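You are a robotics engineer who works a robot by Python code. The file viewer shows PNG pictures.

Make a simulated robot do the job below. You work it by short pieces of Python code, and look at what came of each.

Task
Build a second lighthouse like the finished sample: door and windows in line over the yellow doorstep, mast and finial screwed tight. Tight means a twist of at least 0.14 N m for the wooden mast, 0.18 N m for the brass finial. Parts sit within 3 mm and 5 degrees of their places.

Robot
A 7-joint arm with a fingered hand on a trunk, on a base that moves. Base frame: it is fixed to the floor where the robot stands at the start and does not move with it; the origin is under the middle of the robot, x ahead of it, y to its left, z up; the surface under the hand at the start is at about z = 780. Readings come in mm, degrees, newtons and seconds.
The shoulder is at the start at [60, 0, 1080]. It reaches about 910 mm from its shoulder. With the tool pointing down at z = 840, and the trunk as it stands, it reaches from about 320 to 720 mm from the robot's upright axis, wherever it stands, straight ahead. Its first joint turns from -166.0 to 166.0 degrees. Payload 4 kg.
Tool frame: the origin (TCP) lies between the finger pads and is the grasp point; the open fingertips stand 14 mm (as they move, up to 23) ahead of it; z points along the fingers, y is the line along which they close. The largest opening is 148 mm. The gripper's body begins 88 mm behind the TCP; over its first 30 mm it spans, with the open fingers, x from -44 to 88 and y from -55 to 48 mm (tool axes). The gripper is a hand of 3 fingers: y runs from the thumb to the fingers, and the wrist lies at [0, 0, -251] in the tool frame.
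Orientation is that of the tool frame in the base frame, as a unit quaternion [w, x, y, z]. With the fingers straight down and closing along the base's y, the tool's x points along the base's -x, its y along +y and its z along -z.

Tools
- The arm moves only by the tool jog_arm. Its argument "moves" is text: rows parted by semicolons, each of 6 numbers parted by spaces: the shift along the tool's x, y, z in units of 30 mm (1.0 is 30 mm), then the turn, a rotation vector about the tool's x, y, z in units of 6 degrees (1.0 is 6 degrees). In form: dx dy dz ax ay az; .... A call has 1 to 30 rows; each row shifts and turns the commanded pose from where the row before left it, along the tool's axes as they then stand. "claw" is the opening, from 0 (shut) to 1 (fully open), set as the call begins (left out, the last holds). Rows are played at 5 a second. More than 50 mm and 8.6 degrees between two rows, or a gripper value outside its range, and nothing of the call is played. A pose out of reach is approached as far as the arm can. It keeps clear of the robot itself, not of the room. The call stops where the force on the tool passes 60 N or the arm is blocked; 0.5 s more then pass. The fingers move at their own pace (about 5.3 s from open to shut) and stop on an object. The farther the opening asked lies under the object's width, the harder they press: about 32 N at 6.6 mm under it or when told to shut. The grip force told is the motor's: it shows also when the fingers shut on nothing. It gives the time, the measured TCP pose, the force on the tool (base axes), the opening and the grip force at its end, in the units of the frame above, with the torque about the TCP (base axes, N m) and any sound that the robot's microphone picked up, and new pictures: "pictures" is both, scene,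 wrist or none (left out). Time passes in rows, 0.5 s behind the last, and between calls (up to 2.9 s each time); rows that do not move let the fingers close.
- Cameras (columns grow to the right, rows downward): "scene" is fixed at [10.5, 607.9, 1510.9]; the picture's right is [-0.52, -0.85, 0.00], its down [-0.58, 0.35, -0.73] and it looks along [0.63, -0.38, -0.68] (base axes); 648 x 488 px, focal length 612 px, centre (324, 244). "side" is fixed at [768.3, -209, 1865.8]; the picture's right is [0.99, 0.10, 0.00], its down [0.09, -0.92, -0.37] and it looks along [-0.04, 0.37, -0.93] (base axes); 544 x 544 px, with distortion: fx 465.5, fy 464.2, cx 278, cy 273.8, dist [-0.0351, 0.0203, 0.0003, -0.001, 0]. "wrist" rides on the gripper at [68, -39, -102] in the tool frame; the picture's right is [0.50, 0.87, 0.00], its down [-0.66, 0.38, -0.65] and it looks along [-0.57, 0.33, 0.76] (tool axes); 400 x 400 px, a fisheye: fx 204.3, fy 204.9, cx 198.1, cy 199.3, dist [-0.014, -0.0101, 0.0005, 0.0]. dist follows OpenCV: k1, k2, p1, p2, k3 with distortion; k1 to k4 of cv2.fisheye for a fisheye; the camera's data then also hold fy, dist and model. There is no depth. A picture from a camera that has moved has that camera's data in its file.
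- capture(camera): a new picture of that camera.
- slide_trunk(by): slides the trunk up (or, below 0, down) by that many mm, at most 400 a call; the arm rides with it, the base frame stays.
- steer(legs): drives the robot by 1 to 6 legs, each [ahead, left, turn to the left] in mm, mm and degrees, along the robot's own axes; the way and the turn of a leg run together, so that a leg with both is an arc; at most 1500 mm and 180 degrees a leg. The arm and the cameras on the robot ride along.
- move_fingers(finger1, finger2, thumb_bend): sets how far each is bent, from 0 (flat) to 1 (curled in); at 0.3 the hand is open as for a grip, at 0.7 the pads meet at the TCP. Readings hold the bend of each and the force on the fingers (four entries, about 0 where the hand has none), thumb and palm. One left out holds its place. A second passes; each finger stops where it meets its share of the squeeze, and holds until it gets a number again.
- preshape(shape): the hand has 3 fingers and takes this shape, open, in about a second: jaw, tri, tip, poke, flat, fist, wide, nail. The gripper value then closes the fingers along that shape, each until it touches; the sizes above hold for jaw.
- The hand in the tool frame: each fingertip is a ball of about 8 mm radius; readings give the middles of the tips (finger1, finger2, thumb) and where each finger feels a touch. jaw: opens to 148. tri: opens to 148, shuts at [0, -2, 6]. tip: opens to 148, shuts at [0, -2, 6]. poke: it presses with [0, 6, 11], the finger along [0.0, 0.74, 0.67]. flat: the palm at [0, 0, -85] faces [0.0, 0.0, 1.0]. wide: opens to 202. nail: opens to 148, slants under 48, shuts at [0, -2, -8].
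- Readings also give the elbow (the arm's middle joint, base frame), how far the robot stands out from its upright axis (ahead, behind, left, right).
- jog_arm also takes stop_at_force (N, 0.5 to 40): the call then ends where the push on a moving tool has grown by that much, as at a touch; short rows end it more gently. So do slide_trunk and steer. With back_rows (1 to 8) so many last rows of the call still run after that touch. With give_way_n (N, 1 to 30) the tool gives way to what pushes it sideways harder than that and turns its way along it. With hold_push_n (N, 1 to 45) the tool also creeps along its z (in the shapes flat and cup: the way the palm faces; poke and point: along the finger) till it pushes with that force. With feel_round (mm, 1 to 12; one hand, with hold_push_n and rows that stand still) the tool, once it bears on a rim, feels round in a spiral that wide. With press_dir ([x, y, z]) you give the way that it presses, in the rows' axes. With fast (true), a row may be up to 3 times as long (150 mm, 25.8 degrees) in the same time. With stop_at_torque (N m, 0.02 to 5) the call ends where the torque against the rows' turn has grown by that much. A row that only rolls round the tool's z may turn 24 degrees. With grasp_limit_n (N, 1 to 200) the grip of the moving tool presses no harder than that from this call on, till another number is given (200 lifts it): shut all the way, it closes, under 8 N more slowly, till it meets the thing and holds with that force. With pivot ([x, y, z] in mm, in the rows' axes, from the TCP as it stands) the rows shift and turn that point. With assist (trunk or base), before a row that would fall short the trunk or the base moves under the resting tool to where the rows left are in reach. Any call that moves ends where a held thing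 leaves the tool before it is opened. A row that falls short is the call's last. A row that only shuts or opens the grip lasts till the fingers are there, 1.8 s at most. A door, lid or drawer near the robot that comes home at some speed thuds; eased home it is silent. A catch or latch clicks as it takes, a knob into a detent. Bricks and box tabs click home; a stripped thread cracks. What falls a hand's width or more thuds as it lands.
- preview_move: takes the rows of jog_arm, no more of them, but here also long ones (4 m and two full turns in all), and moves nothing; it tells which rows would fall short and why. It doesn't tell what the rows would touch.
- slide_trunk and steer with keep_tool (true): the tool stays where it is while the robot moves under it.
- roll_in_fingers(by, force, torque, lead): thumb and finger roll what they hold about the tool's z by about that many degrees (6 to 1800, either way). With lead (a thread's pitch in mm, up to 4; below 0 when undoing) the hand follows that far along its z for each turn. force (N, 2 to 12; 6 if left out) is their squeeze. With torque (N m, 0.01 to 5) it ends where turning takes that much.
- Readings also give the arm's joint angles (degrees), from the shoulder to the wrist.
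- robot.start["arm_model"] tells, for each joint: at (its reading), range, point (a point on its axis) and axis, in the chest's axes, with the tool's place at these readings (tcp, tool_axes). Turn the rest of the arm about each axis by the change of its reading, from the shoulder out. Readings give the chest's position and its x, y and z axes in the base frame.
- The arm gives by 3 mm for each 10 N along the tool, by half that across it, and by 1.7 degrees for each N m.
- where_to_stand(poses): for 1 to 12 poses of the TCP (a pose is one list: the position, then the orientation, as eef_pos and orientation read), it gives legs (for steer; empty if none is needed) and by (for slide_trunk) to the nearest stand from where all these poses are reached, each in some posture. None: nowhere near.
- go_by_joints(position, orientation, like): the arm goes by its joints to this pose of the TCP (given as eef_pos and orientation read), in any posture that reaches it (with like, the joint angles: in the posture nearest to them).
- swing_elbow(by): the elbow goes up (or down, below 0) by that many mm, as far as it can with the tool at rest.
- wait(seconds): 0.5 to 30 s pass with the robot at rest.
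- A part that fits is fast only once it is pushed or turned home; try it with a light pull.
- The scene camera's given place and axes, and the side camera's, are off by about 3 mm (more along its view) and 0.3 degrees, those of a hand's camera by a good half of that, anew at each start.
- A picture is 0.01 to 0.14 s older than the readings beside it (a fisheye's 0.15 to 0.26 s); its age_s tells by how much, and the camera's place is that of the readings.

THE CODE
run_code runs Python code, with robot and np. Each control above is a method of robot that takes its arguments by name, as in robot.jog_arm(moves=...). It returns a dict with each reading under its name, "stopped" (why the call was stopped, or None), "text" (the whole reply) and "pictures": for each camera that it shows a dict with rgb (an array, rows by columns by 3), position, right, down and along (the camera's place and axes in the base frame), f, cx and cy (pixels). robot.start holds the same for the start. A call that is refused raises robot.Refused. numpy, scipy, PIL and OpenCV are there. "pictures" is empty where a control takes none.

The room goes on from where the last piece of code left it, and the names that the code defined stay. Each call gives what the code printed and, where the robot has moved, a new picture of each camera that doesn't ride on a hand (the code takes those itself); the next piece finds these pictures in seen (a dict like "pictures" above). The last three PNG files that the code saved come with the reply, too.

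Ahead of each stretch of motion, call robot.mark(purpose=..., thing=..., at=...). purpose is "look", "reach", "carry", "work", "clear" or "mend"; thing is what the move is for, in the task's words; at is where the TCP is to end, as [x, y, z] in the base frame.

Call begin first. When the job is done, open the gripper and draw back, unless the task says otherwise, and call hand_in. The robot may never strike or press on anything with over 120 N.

Request:
begin()

```text
The code runs in /workdir/runs/start0.
time_s: 0.0
eef_pos: [373.3, -5.9, 1016.7]
orientation: [0.0, 0.0, 1.0, 0.0]
ft_force: [0.1, -0.9, 1.2]
torque: [0.01, -0.03, 0.0]
opening: 148.1
finger_force: 0.2
shape: jaw
bend: [0.3, 0.3, 0.3]
finger forces: [0.1, 0.1, 0.0, 0.0, 0.1, 0.0]
fingertips: [[70.6, 40.9, 6.5], [-70.7, 41.2, 6.1], [0.8, -81.7, 6.0]]
joint angles: [-3.4, -1.9, -4.3, 125.7, -0.2, 56.2, -90.8]
elbow: [87.4, -1.2, 1417.4]
trunk travel left (down, up): [-515.0, 75.0]
robot x, y, heading: [0.4, 1.3, -0.2]
stands out: [457.0, 285.0, 333.0, 261.0]
chest position: [0.1, 0.5, 1080.5]
chest axes: [[1.0, 0.0, 0.0], [0.0, 1.0, -0.0001], [0.0, 0.0001, 1.0]]
at 0 s; pictures: scene, side
```

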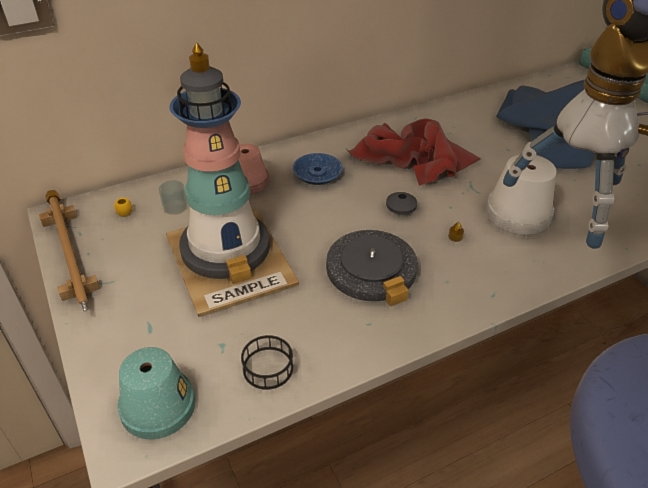

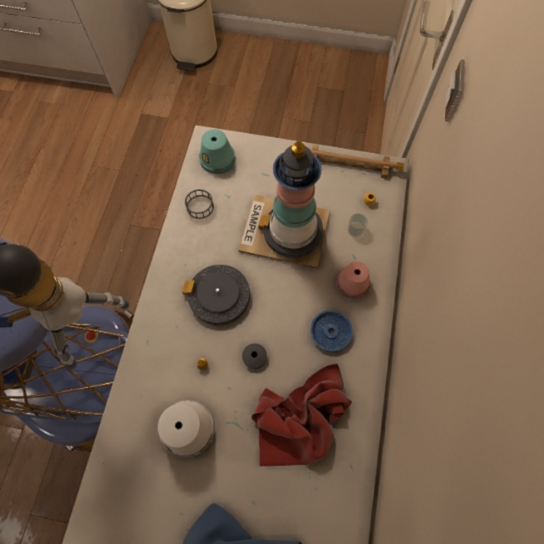

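```python
import cv2, json
from PIL import Image
print(robot.start.keys())
print(robot.start['text'])
print(robot.start['arm_model'])
for k,v in robot.start['pictures'].items():
    print(k,{a:(b if a!='rgb' else b.shape) for a,b in v.items()})
def save(img,name): Image.fromarray(img).save(name)
def crop(img,x0,y0,x1,y1,s=4,name='c.png',grid=None):
    c=cv2.resize(img[y0:y1,x0:x1],None,fx=s,fy=s,interpolation=cv2.INTER_CUBIC)
    if grid:
        c=c.copy()
        for x in range((x0//grid+1)*grid,x1,grid):
            X=int((x-x0+0.5)*s); cv2.line(c,(X,0),(X,8),(255,255,0),1); cv2.putText(c,str(x),(X-12,20),0,0.4,(255,255,0),1)
        for y in range((y0//grid+1)*grid,y1,grid):
            Y=int((y-y0+0.5)*s); cv2.line(c,(0,Y),(8,Y),(255,255,0),1); cv2.putText(c,str(y),(10,Y+4),0,0.4,(255,255,0),1)
    if name: save(c,name)
    return c
S0=robot.start['pictures']
crop(S0['scene']['rgb'],20,20,340,340,4,'a.png',20)
crop(S0['side']['rgb'],140,110,420,470,4,'b.png',20)
w=robot.capture(camera='wrist')
print(w.keys())
print({a:(b if a!='rgb' else b.shape) for a,b in w['pictures']['wrist'].items()})
crop(w['pictures']['wrist']['rgb'],0,0,400,400,2,'c.png',20)
```

```text
dict_keys(['stopped', 'text', 'time_s', 'eef_pos', 'orientation', 'ft_force', 'torque', 'opening', 'finger_force', 'shape', 'bend', 'finger forces', 'fingertips', 'joint angles', 'elbow', 'trunk travel left (down, up)', 'robot x, y, heading', 'stands out', 'chest position', 'chest axes', 'pictures', 'arm_model'])
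time_s: 0.0
eef_pos: [373.3, -5.9, 1016.7]
orientation: [0.0, 0.0, 1.0, 0.0]
ft_force: [0.1, -0.9, 1.2]
torque: [0.01, -0.03, 0.0]
opening: 148.1
finger_force: 0.2
shape: jaw
bend: [0.3, 0.3, 0.3]
finger forces: [0.1, 0.1, 0.0, 0.0, 0.1, 0.0]
fingertips: [[70.6, 40.9, 6.5], [-70.7, 41.2, 6.1], [0.8, -81.7, 6.0]]
joint angles: [-3.4, -1.9, -4.3, 125.7, -0.2, 56.2, -90.8]
elbow: [87.4, -1.2, 1417.4]
trunk travel left (down, up): [-515.0, 75.0]
robot x, y, heading: [0.4, 1.3, -0.2]
stands out: [457.0, 285.0, 333.0, 261.0]
chest position: [0.1, 0.5, 1080.5]
chest axes: [[1.0, 0.0, 0.0], [0.0, 1.0, -0.0001], [0.0, 0.0001, 1.0]]
{'at': [-3.37, -1.89, -4.28, 125.72, -0.17, 56.17, -90.81], 'range': [[-164.0, 164.0], [-84.0, 118.0], [-147.0, 147.0], [2.0, 147.0], [-164.0, 164.0], [-115.0, 115.0], [-172.0, 172.0]], 'point': [[60.0, -0.1, -161.7], [60.0, -0.1, 0.2], [56.7, -0.3, 101.1], [85.4, -1.3, 337.8], [191.7, -2.9, 310.5], [374.3, -5.5, 188.1], [374.3, -5.5, 118.1]], 'axis': [[0.0, 0.0001, -1.0], [-0.0589, 0.9983, 0.0001], [-0.0329, -0.002, 0.9995], [0.0158, 0.9999, 0.0025], [0.8305, -0.0117, -0.5569], [0.0142, 0.9999, 0.0], [-0.0001, 0.0, -1.0]], 'slides': [False, False, False, False, False, False, False], 'tcp': [374.3, -5.5, -62.6], 'tool_axes': [[-1.0, 0.0, 0.0001], [0.0, 1.0, 0.0], [-0.0001, 0.0, -1.0]]}
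scene {'position': array([  10.5,  607.9, 1510.9]), 'right': array([-0.5198, -0.8543,  0.    ]), 'down': array([-0.58  ,  0.3529, -0.7342]), 'along': array([ 0.6272, -0.3816, -0.679 ]), 'f': 611.5, 'cx': 324.0, 'cy': 244.0, 'age_s': 0.084, 'rgb': (488, 648, 3)}
wrist {'position': array([ 307.6,  -43.6, 1121.2]), 'right': array([-5.004e-01,  8.658e-01, -8.000e-04]), 'down': array([0.6552, 0.3793, 0.6533]), 'along': array([ 0.566 ,  0.3264, -0.7571]), 'f': 204.3, 'cx': 198.1, 'cy': 199.3, 'fy': 204.9, 'dist': array([-0.014 , -0.0101,  0.0005,  0.    ]), 'model': 'fisheye', 'age_s': 0.172, 'rgb': (400, 400, 3)}
side {'position': array([ 768.3, -209. , 1865.8]), 'right': array([0.9948, 0.1023, 0.    ]), 'down': array([ 0.0949, -0.9232, -0.3724]), 'along': array([-0.0381,  0.3705, -0.9281]), 'f': 465.5, 'cx': 278.0, 'cy': 273.8, 'fy': 464.2, 'dist': array([-0.0351,  0.0203,  0.0003, -0.001 ,  0.    ]), 'model': 'radial', 'age_s': 0.068, 'rgb': (544, 544, 3)}
dict_keys(['stopped', 'text', 'taken', 'pictures'])
{'position': array([ 307.6,  -43.6, 1121.2]), 'right': array([-5.004e-01,  8.658e-01, -8.000e-04]), 'down': array([0.6552, 0.3793, 0.6533]), 'along': array([ 0.566 ,  0.3264, -0.7571]), 'f': 204.3, 'cx': 198.1, 'cy': 199.3, 'fy': 204.9, 'dist': array([-0.014 , -0.0101,  0.0005,  0.    ]), 'model': 'fisheye', 'age_s': 0.172, 'rgb': (400, 400, 3)}
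at 0 s; pictures: a.png, b.png, c.png
```

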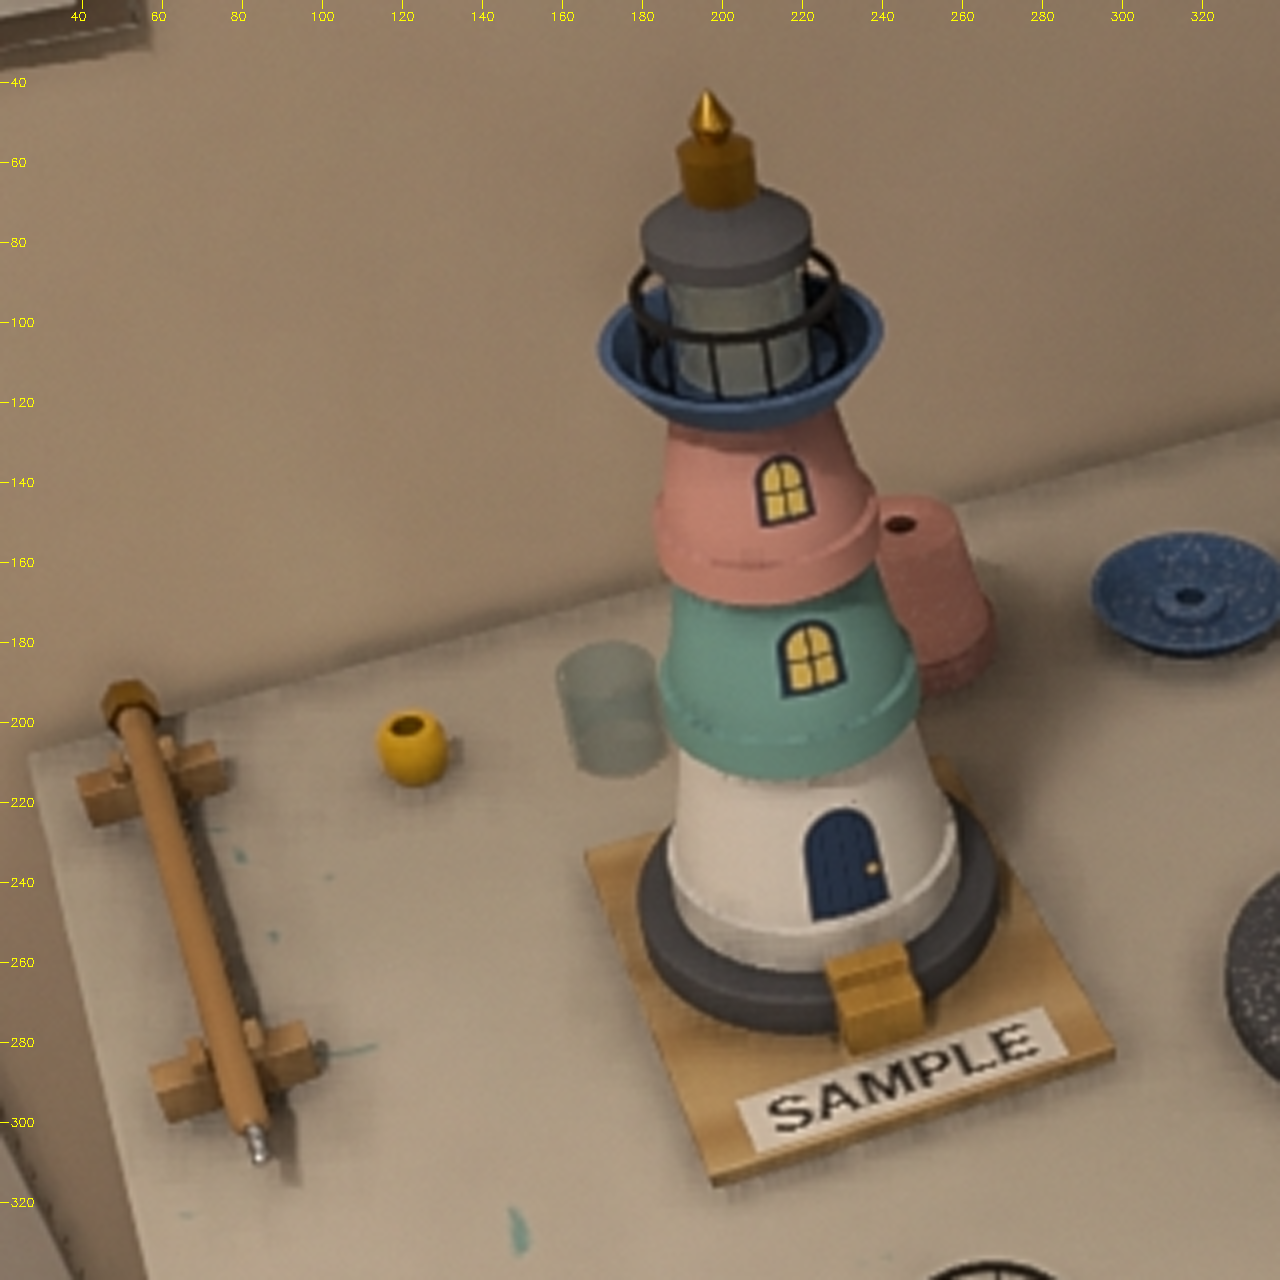

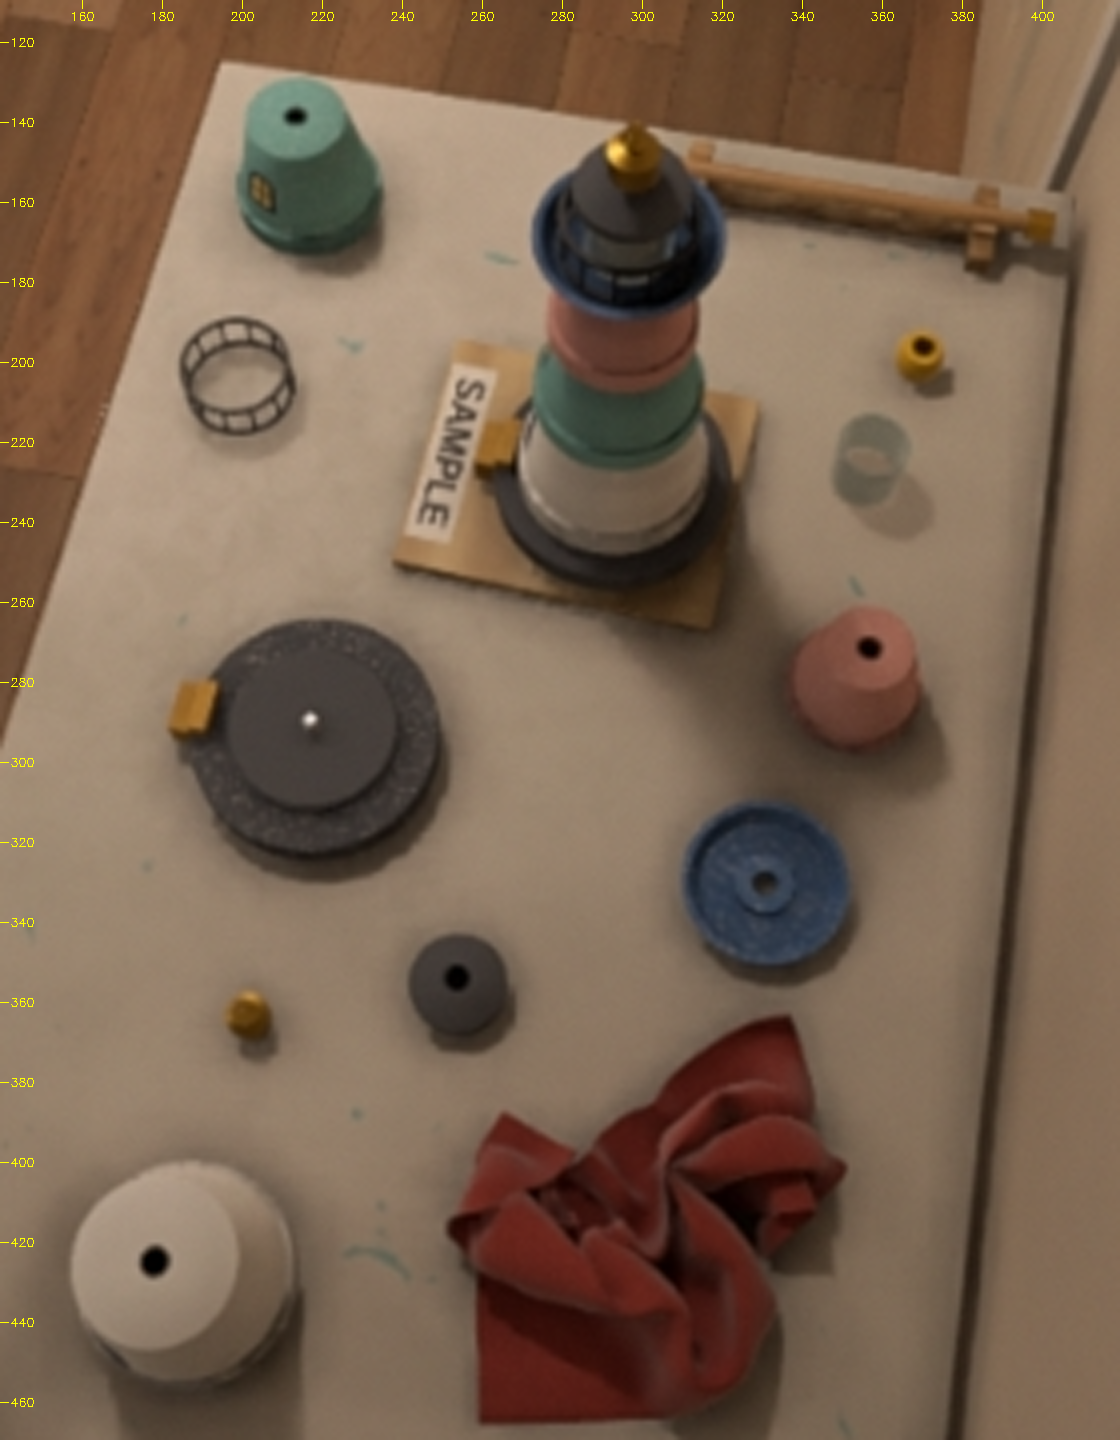

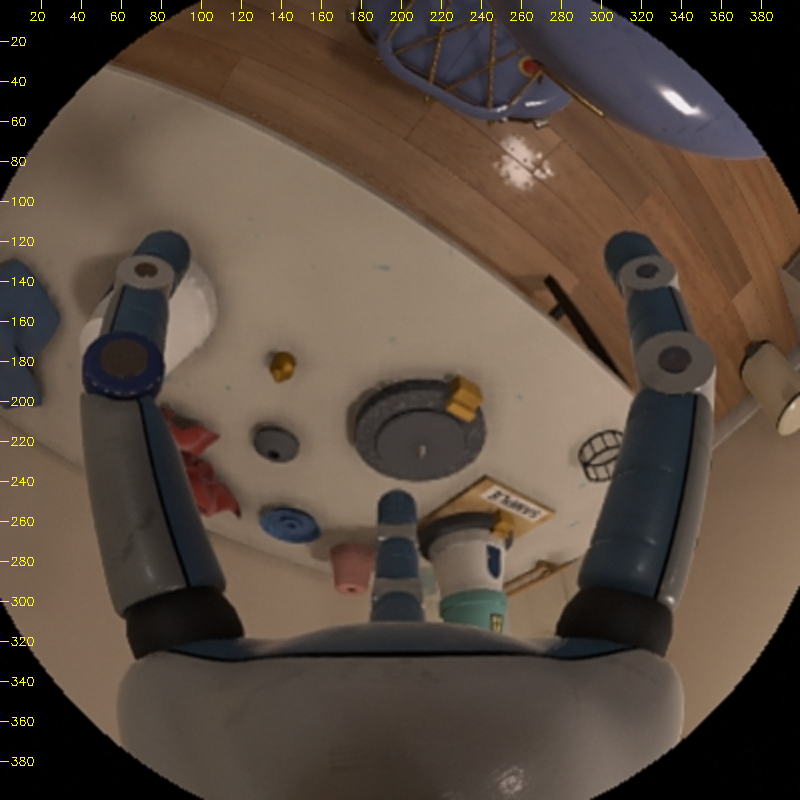

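```python
import time
def avgcap(cam,n=12):
    acc=None
    for i in range(n):
        p=robot.capture(camera=cam)['pictures'][cam]
        acc=p['rgb'].astype(float) if acc is None else acc+p['rgb']
    p=dict(p); p['rgbf']=acc/n; p['rgb']=np.clip(acc/n+0.5,0,255).astype(np.uint8)
    return p
t=time.time()
A=avgcap('scene'); B=avgcap('side'); W0=avgcap('wrist')
print(time.time()-t, np.abs(A['rgb'].astype(float)-S0['scene']['rgb']).mean())
def proj(c,P):
    P=np.atleast_2d(np.array(P,float))-c['position']
    x=P@c['right'];y=P@c['down'];z=P@c['along']
    fx=c['f'];fy=c.get('fy',fx);m=c.get('model')
    if m=='fisheye':
        r=np.hypot(x,y);th=np.arctan2(r,z);k=c['dist']
        td=th*(1+k[0]*th**2+k[1]*th**4+k[2]*th**6+k[3]*th**8)
        u=td*x/np.maximum(r,1e-9);v=td*y/np.maximum(r,1e-9)
    else:
        u=x/z;v=y/z
        if m=='radial':
            k1,k2,p1,p2,k3=c['dist'];r2=u*u+v*v;g=1+k1*r2+k2*r2**2+k3*r2**3
            u,v=u*g+2*p1*u*v+p2*(r2+2*u*u),v*g+p1*(r2+2*v*v)+2*p2*u*v
    return np.stack([fx*u+c['cx'],fy*v+c['cy']],-1)
def ray(c,px):
    fx=c['f'];fy=c.get('fy',fx);m=c.get('model')
    u=(px[0]-c['cx'])/fx;v=(px[1]-c['cy'])/fy
    if m=='fisheye':
        td=np.hypot(u,v);th=td;k=c['dist']
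        for i in range(20): th=td/(1+k[0]*th**2+k[1]*th**4+k[2]*th**6+k[3]*th**8)
        d=np.array([np.sin(th)*u/max(td,1e-9),np.sin(th)*v/max(td,1e-9),np.cos(th)])
    else:
        if m=='radial':
            k1,k2,p1,p2,k3=c['dist'];a,b=u,v
            for i in range(20):
                r2=a*a+b*b;g=1+k1*r2+k2*r2**2+k3*r2**3
                a,b=(u-2*p1*a*b-p2*(r2+2*a*a))/g,(v-p1*(r2+2*b*b)-2*p2*a*b)/g
            u,v=a,b
        d=np.array([u,v,1.])
    D=d[0]*c['right']+d[1]*c['down']+d[2]*c['along']
    return D/np.linalg.norm(D)
def onz(c,px,z):
    d=ray(c,px);return c['position']+d*(z-c['position'][2])/d[2]
def tri(*obs):
    M=np.zeros((3,3));b=np.zeros(3)
    for c,px in obs:
        d=ray(c,px);Q=np.eye(3)-np.outer(d,d);M+=Q;b+=Q@c['position']
    P=np.linalg.solve(M,b)
    return P,[np.round(proj(c,P)[0]-px,2) for c,px in obs]
np.set_printoptions(precision=2,suppress=True)
def bright(img,g=1.4): return np.clip(img.astype(float)*g,0,255).astype(np.uint8)
crop(bright(A['rgb']),280,140,580,320,4,'a.png',20)
crop(bright(A['rgb']),100,320,320,450,5,'b.png',20)
crop(bright(A['rgb']),150,30,280,140,9,'c.png',10)
```

```text
9.04429316520691 0.6010950043850772
at 0 s; pictures: a.png, b.png, c.png
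```

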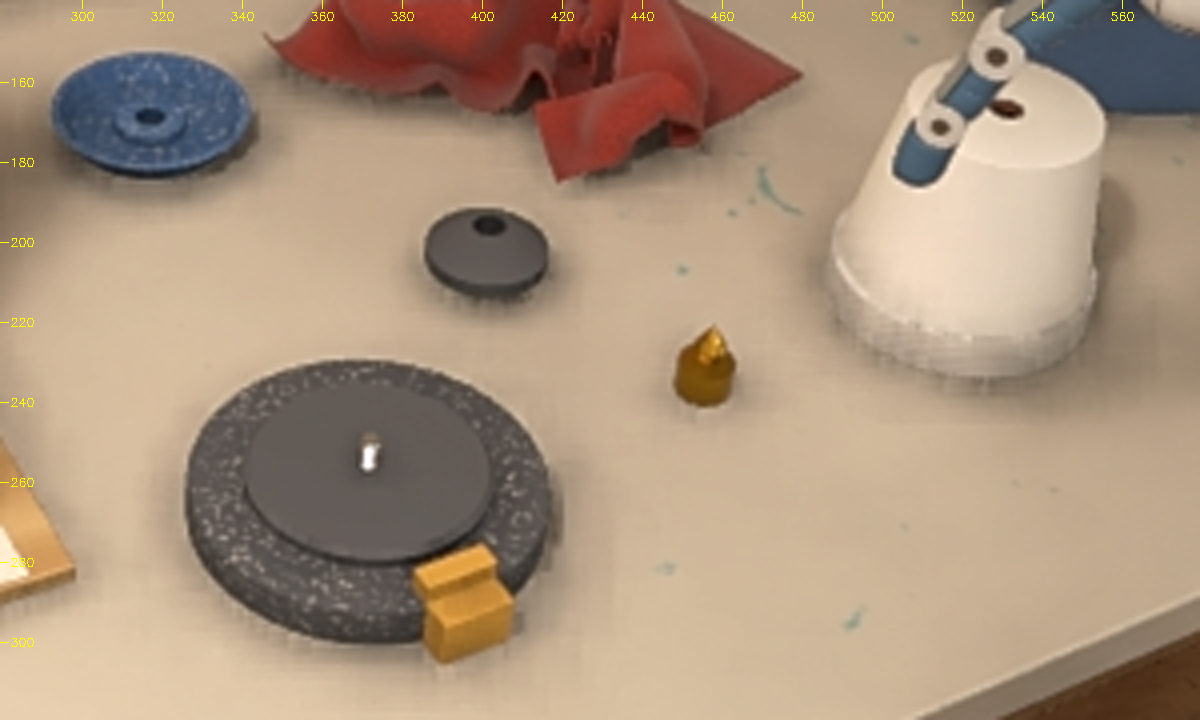

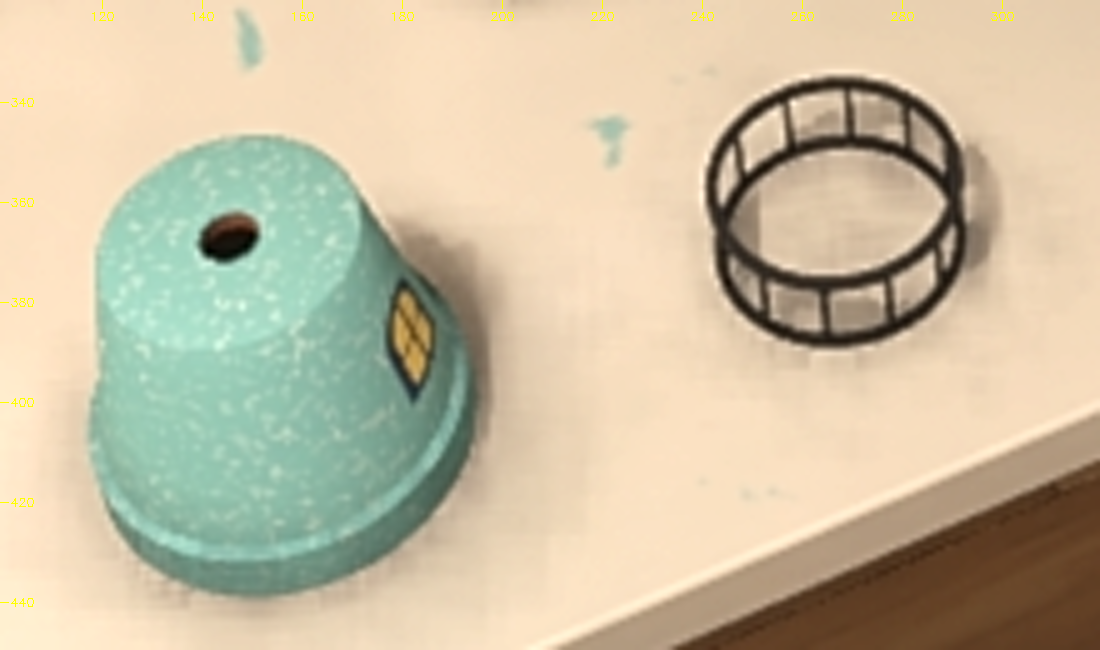

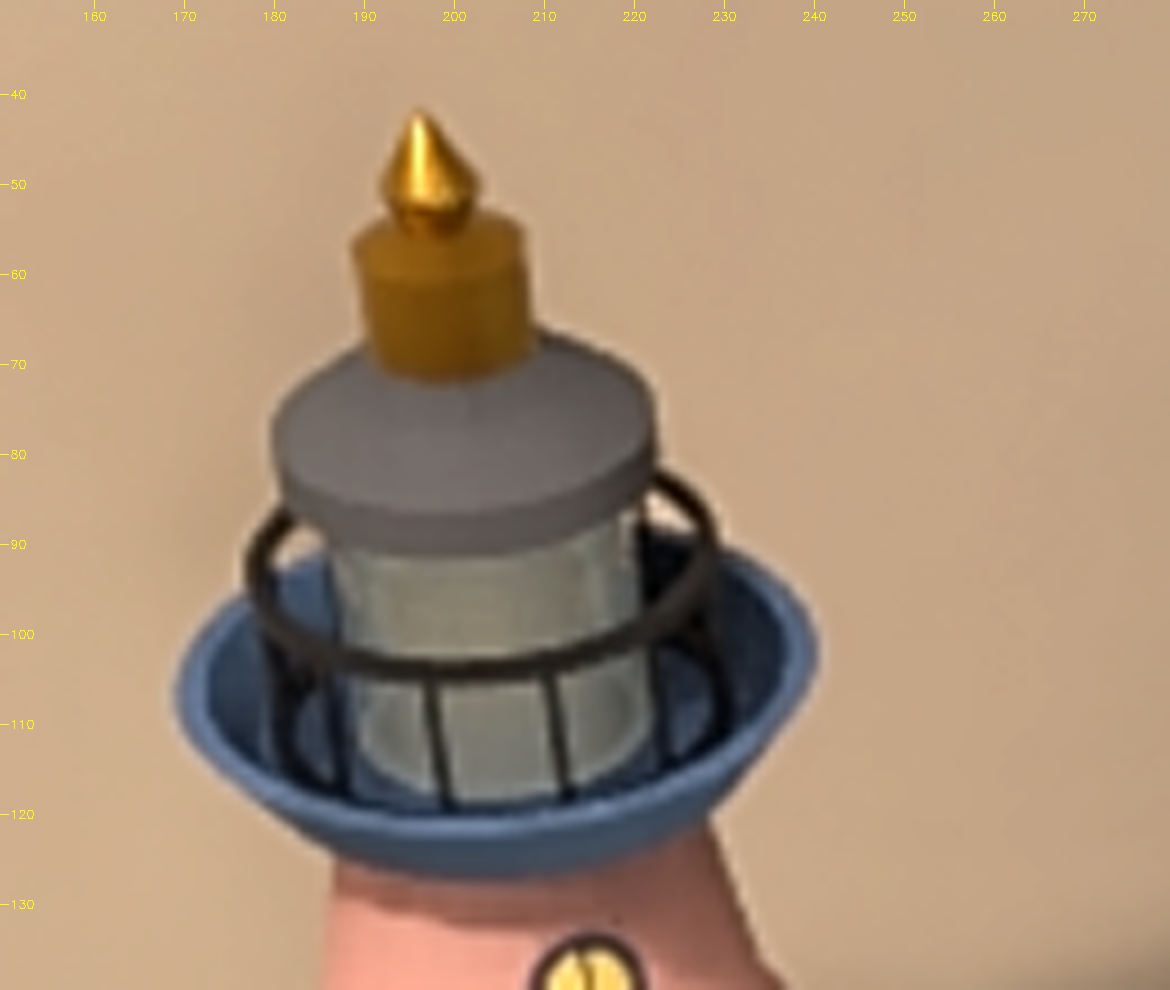

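```python
def stretch(img):
    f=img.astype(float);lo,hi=np.percentile(f,1),np.percentile(f,99.5)
    return np.clip((f-lo)/(hi-lo)*255,0,255).astype(np.uint8)
a=stretch(crop(A['rgb'],165,70,245,130,8,None)); b=stretch(crop(B['rgb'],258,135,338,195,8,None))
c=stretch(crop(A['rgb'],110,165,190,225,8,None)); d=stretch(crop(B['rgb'],320,185,400,245,8,None))
save(np.vstack([np.hstack([a,b]),np.hstack([c,d])]),'a.png')
a=stretch(crop(B['rgb'],145,390,225,470,8,None)); b=stretch(crop(B['rgb'],315,240,395,320,8,None))
c=stretch(crop(B['rgb'],175,255,255,335,8,None)); d=stretch(crop(B['rgb'],290,290,370,370,8,None))
save(np.vstack([np.hstack([a,b]),np.hstack([c,d])]),'b.png')
crop(bright(A['rgb']),25,180,135,325,8,'c.png',10)
```

```text
at 0 s; pictures: a.png, b.png, c.png
```

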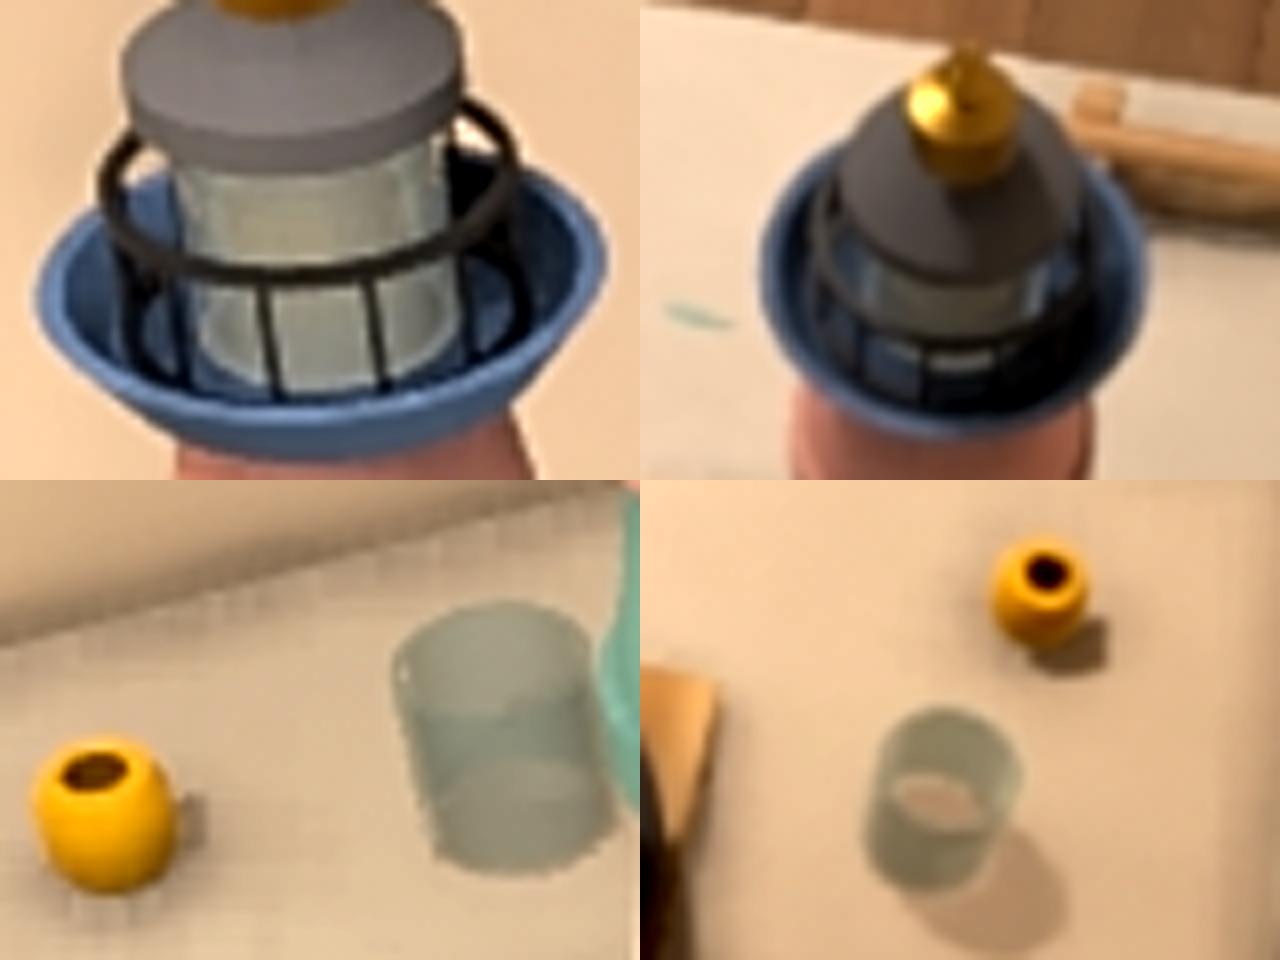

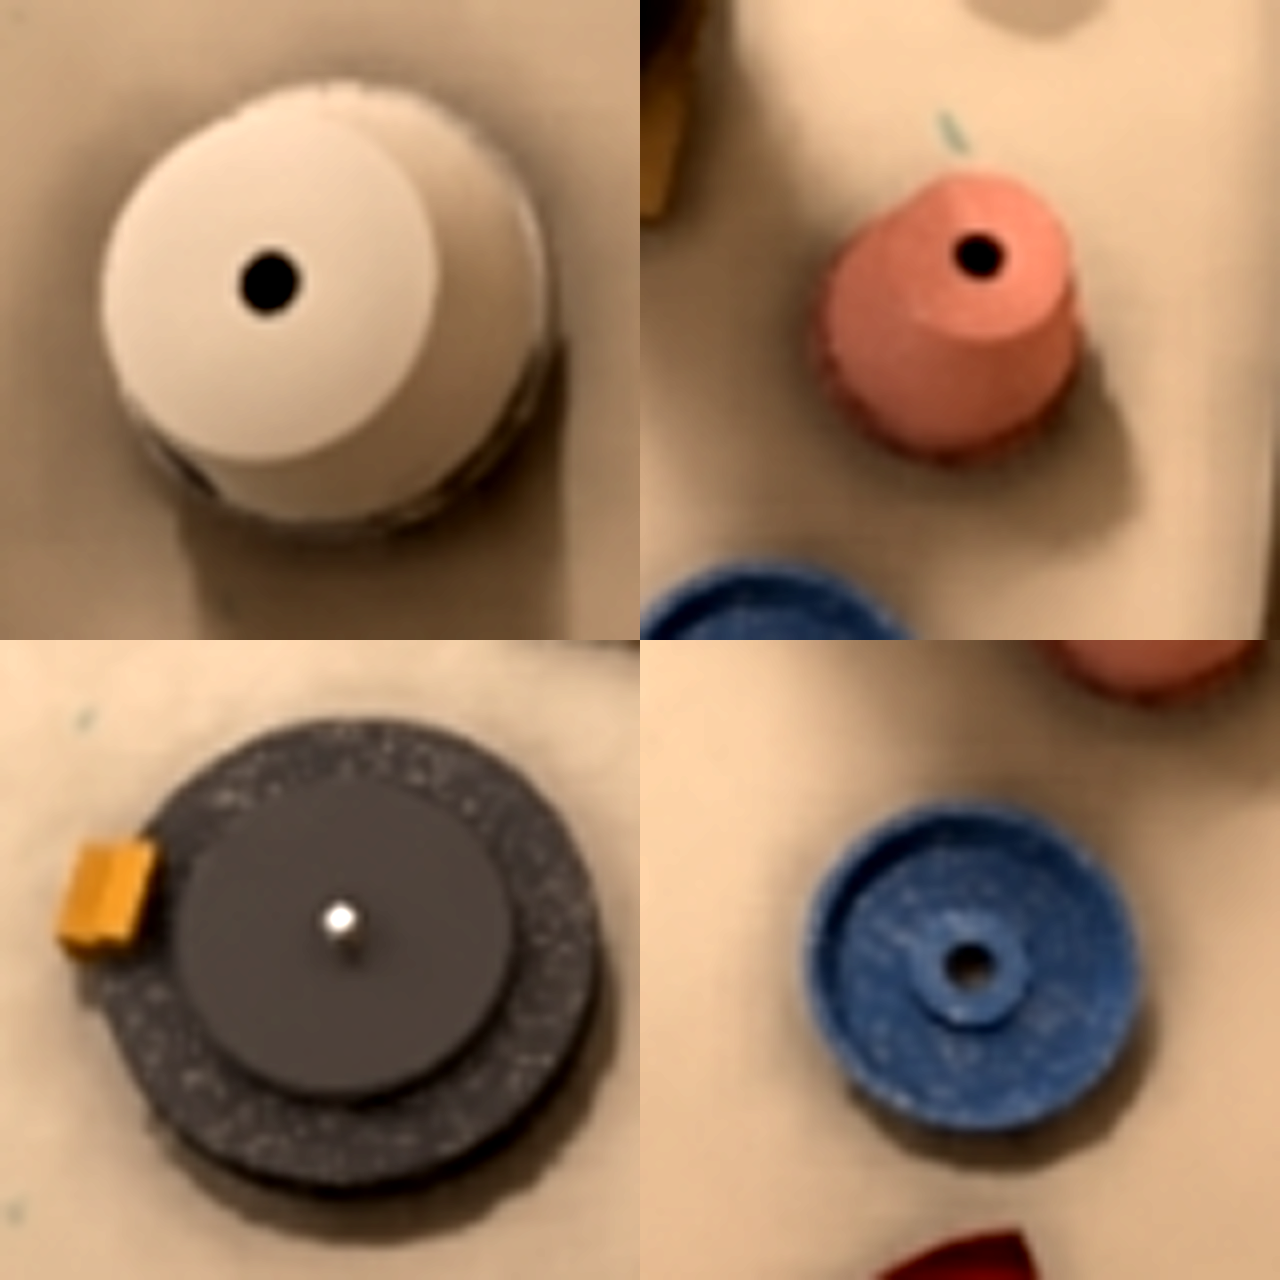

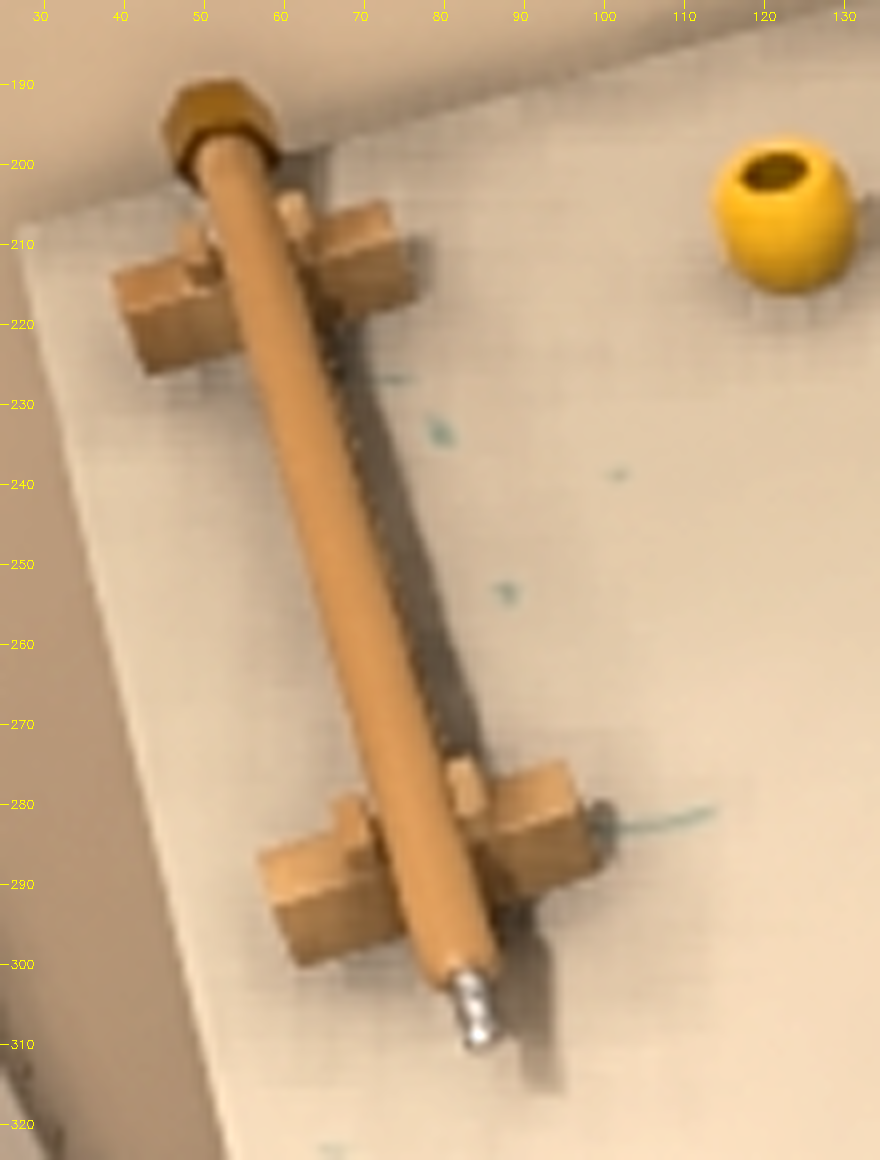

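```python
def dark_c(img,x,y,r=5,bright_=False):
    g=img.astype(float).sum(2)
    for it in range(3):
        xi,yi=int(round(x)),int(round(y))
        p=g[yi-r:yi+r+1,xi-r:xi+r+1]
        if bright_: p=-p
        Y,X=np.mgrid[-r:r+1,-r:r+1]
        ring=(np.hypot(X,Y)>r-1)&(np.hypot(X,Y)<=r+0.5)
        bg=np.percentile(p[ring],30)
        wv=np.clip((bg-p)/(bg-p.min())-0.2,0,0.6)*(np.hypot(X,Y)<=r)
        x=xi+(wv*X).sum()/wv.sum();y=yi+(wv*Y).sum()/wv.sum()
    return np.array([x,y])
F={}
F['teal']=(dark_c(A['rgb'],145,367,9),dark_c(B['rgb'],213,138,5))
F['white']=(dark_c(A['rgb'],531,166.5,6),dark_c(B['rgb'],178,425,7))
F['pink']=(dark_c(A['rgb'],244.5,150.5,5),dark_c(B['rgb'],357,271.5,6))
F['saucer']=(dark_c(A['rgb'],317,168.5,5),np.array([330.6,330.2]))
F['roof']=(dark_c(A['rgb'],401.7,195.8,5),dark_c(B['rgb'],253.7,354,6))
F['bead']=(dark_c(A['rgb'],121.3,201,5),dark_c(B['rgb'],370.4,196,4))
F['stud']=(np.array([372,249.]),np.array([217,289.2]))
F['nut']=(np.array([52,195.8]),np.array([399.5,165.5]))
F['sampletip']=(np.array([196,42.]),np.array([298.2,140.5]))
F['board1']=(np.array([298,281.5]),np.array([237.8,249.5]))
F['board2']=(np.array([197.5,313.5]),np.array([254,194.7]))
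F['board3']=(np.array([165.5,232.5]),np.array([329.3,209.2]))
F['sp1']=(np.array([221.5,345.5]),np.array([227.5,195.7]))
F['sp2']=(np.array([149.3,327.5]),np.array([264.5,173.8]))
F['sp3']=(np.array([450,207]),np.array([228.5,387.8]))
F['sp4']=(np.array([446,281.5]),np.array([176.3,326]))
F['corner']=(np.array([26.7,207.8]),np.array([408,158.5]))
for k,(a,b) in F.items(): print(k,a,b,*tri((A,a),(B,b)))
crop(bright(B['rgb']),300,130,420,200,10,'a.png',10)
crop(bright(W0['rgb']),120,160,320,320,6,'b.png',10)
```

```text
teal [145.24 367.37] [213.43 138.63] [521.56 557.87 867.83] [array([3.17, 1.15]), array([ 1.  , -1.26])]
white [530.39 166.46] [178.2  424.94] [ 567.13 -160.94  885.2 ] [array([4.15, 0.33]), array([ 3.  , -2.03])]
pink [244.67 150.84] [356.84 271.55] [915.08 226.76 850.49] [array([3.18, 1.38]), array([ 1.82, -2.08])]
saucer [317.02 168.63] [330.6 330.2] [867.99  94.86 789.24] [array([3.27, 1.12]), array([ 2.05, -2.05])]
roof [401.89 195.9 ] [253.83 354.03] [694.4   15.27 805.25] [array([3.41, 0.81]), array([ 2.18, -1.83])]
bead [121.3  201.11] [370.39 196.23] [948.33 465.74 805.08] [array([3.15, 1.52]), array([ 1.39, -1.91])]
stud [372. 249.] [217.  289.2] [589.1  157.12 823.93] [array([3.51, 0.93]), array([ 1.93, -1.6 ])]
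nut [ 52.  195.8] [399.5 165.5] [1024.47  570.32  808.37] [array([3.52, 1.79]), array([ 1.41, -2.14])]
sampletip [196.  42.] [298.2 140.5] [ 751.59  348.6  1158.53] [array([3.35, 2.01]), array([ 1.47, -2.22])]
board1 [298.  281.5] [237.8 249.5] [618.6  281.61 788.22] [array([3.09, 1.  ]), array([ 1.5 , -1.43])]
board2 [197.5 313.5] [254.  194.7] [639.7  448.04 787.79] [array([3.45, 1.27]), array([ 1.38, -1.59])]
board3 [165.5 232.5] [329.3 209.2] [843.31 423.62 789.07] [array([2.93, 1.28]), array([ 1.3 , -1.65])]
sp1 [221.5 345.5] [227.5 195.7] [568.3  440.74 782.1 ] [array([3.46, 1.19]), array([ 1.37, -1.47])]
sp2 [149.3 327.5] [264.5 173.8] [658.8  521.08 780.71] [array([2.92, 1.12]), array([ 1.06, -1.34])]
sp3 [450 207] [228.5 387.8] [644.75 -63.34 780.31] [array([3.61, 0.66]), array([ 2.4 , -1.86])]
sp4 [446.  281.5] [176.3 326. ] [498.53  68.4  780.21] [array([3.69, 0.73]), array([ 2.13, -1.49])]
corner [ 26.7 207.8] [408.  158.5] [1055.38  618.26  778.67] [array([3.43, 1.72]), array([ 1.32, -2.05])]
at 0 s; pictures: a.png, b.png
```

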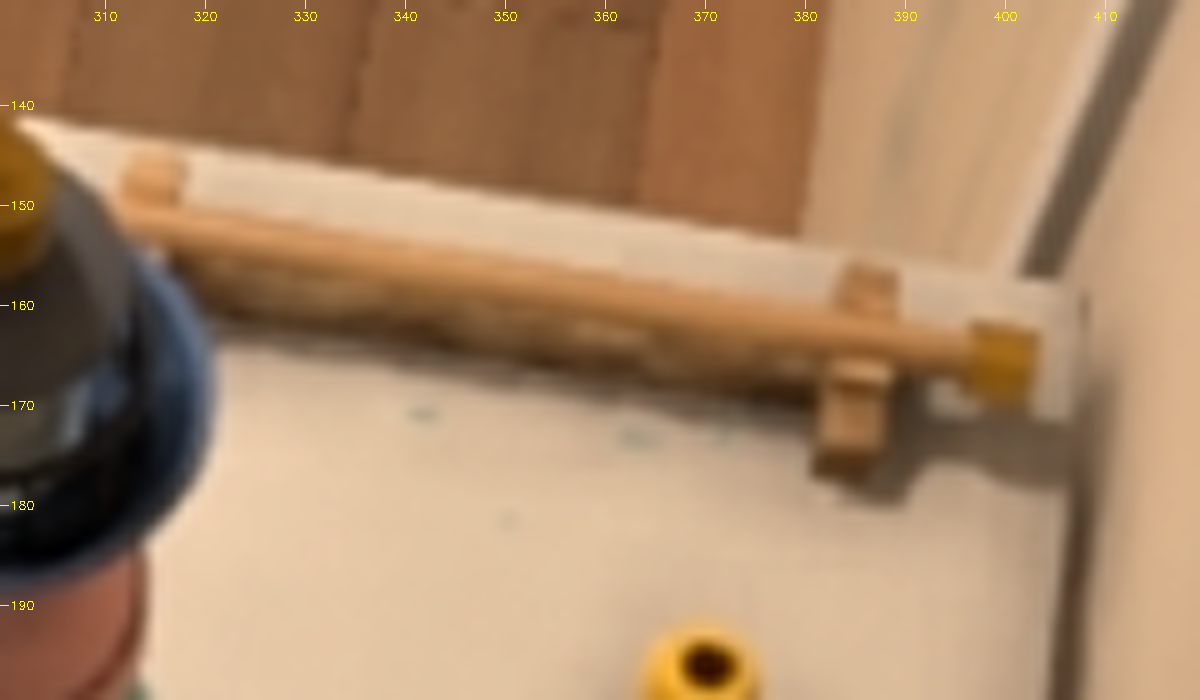

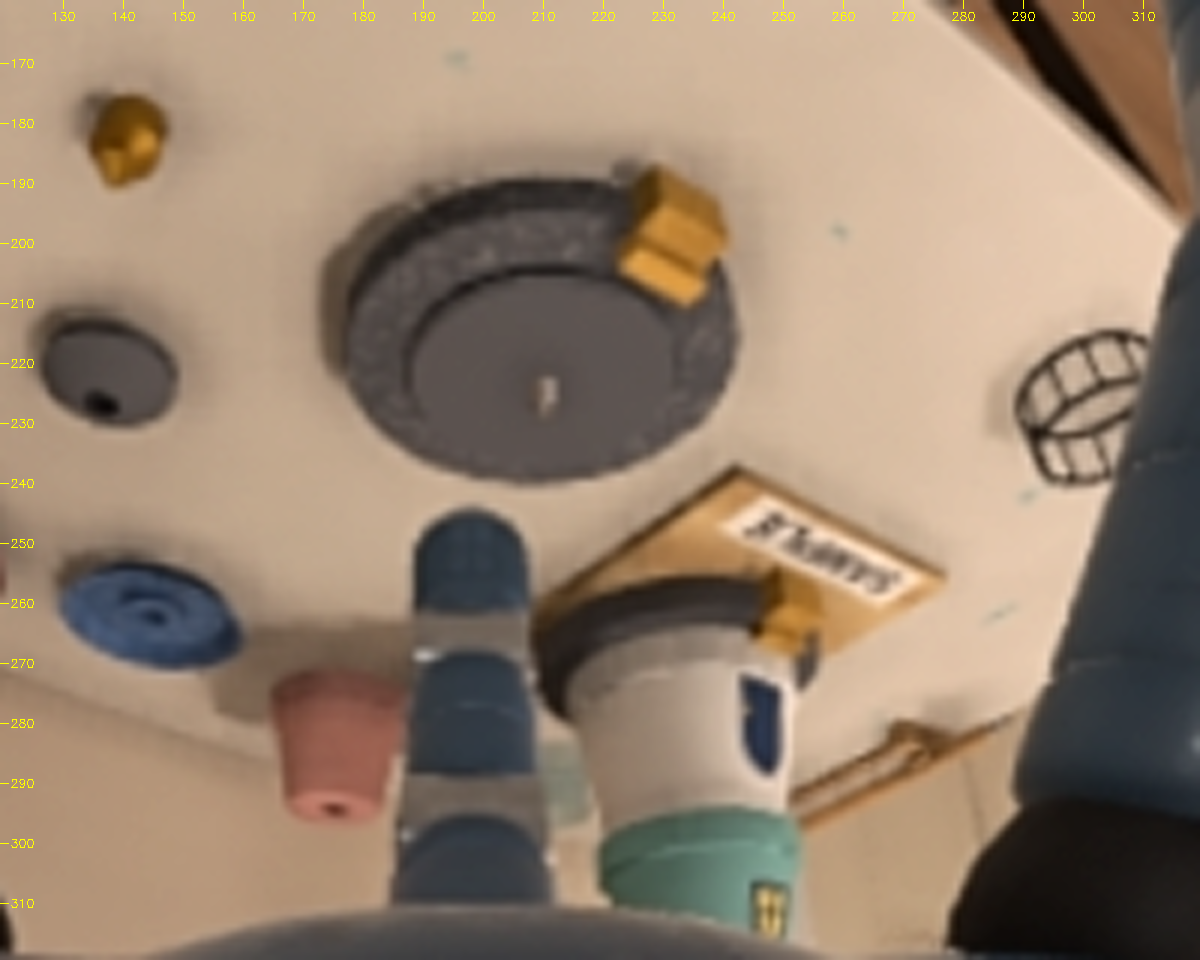

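```python
crop(bright(B['rgb']),0,220,170,460,6,'a.png',10)
crop(bright(A['rgb']),480,0,648,260,5,'b.png',10)
crop(bright(W0['rgb']),150,0,400,220,5,'c.png',10)
for p in [(194.5,124.5),(140,296),(63,543),(408,158.5),(370,543)]: print(onz(B,p,780))
for p in [(26.7,207.8),(89,487),(210,449),(320,401),(580,288)]: print(onz(A,p,780))
```

```text
[435.18 665.13 780.  ]
[390.56 130.62 780.  ]
[ 345.1 -416.4  780. ]
[1051.26  609.87  780.  ]
[ 973.46 -351.08  780.  ]
[1061.94  622.68  780.  ]
[459.6  673.36 780.  ]
[428.96 525.71 780.  ]
[416.34 367.44 780.  ]
[ 377.89 -105.05  780.  ]
at 0 s; pictures: a.png, b.png, c.png
```

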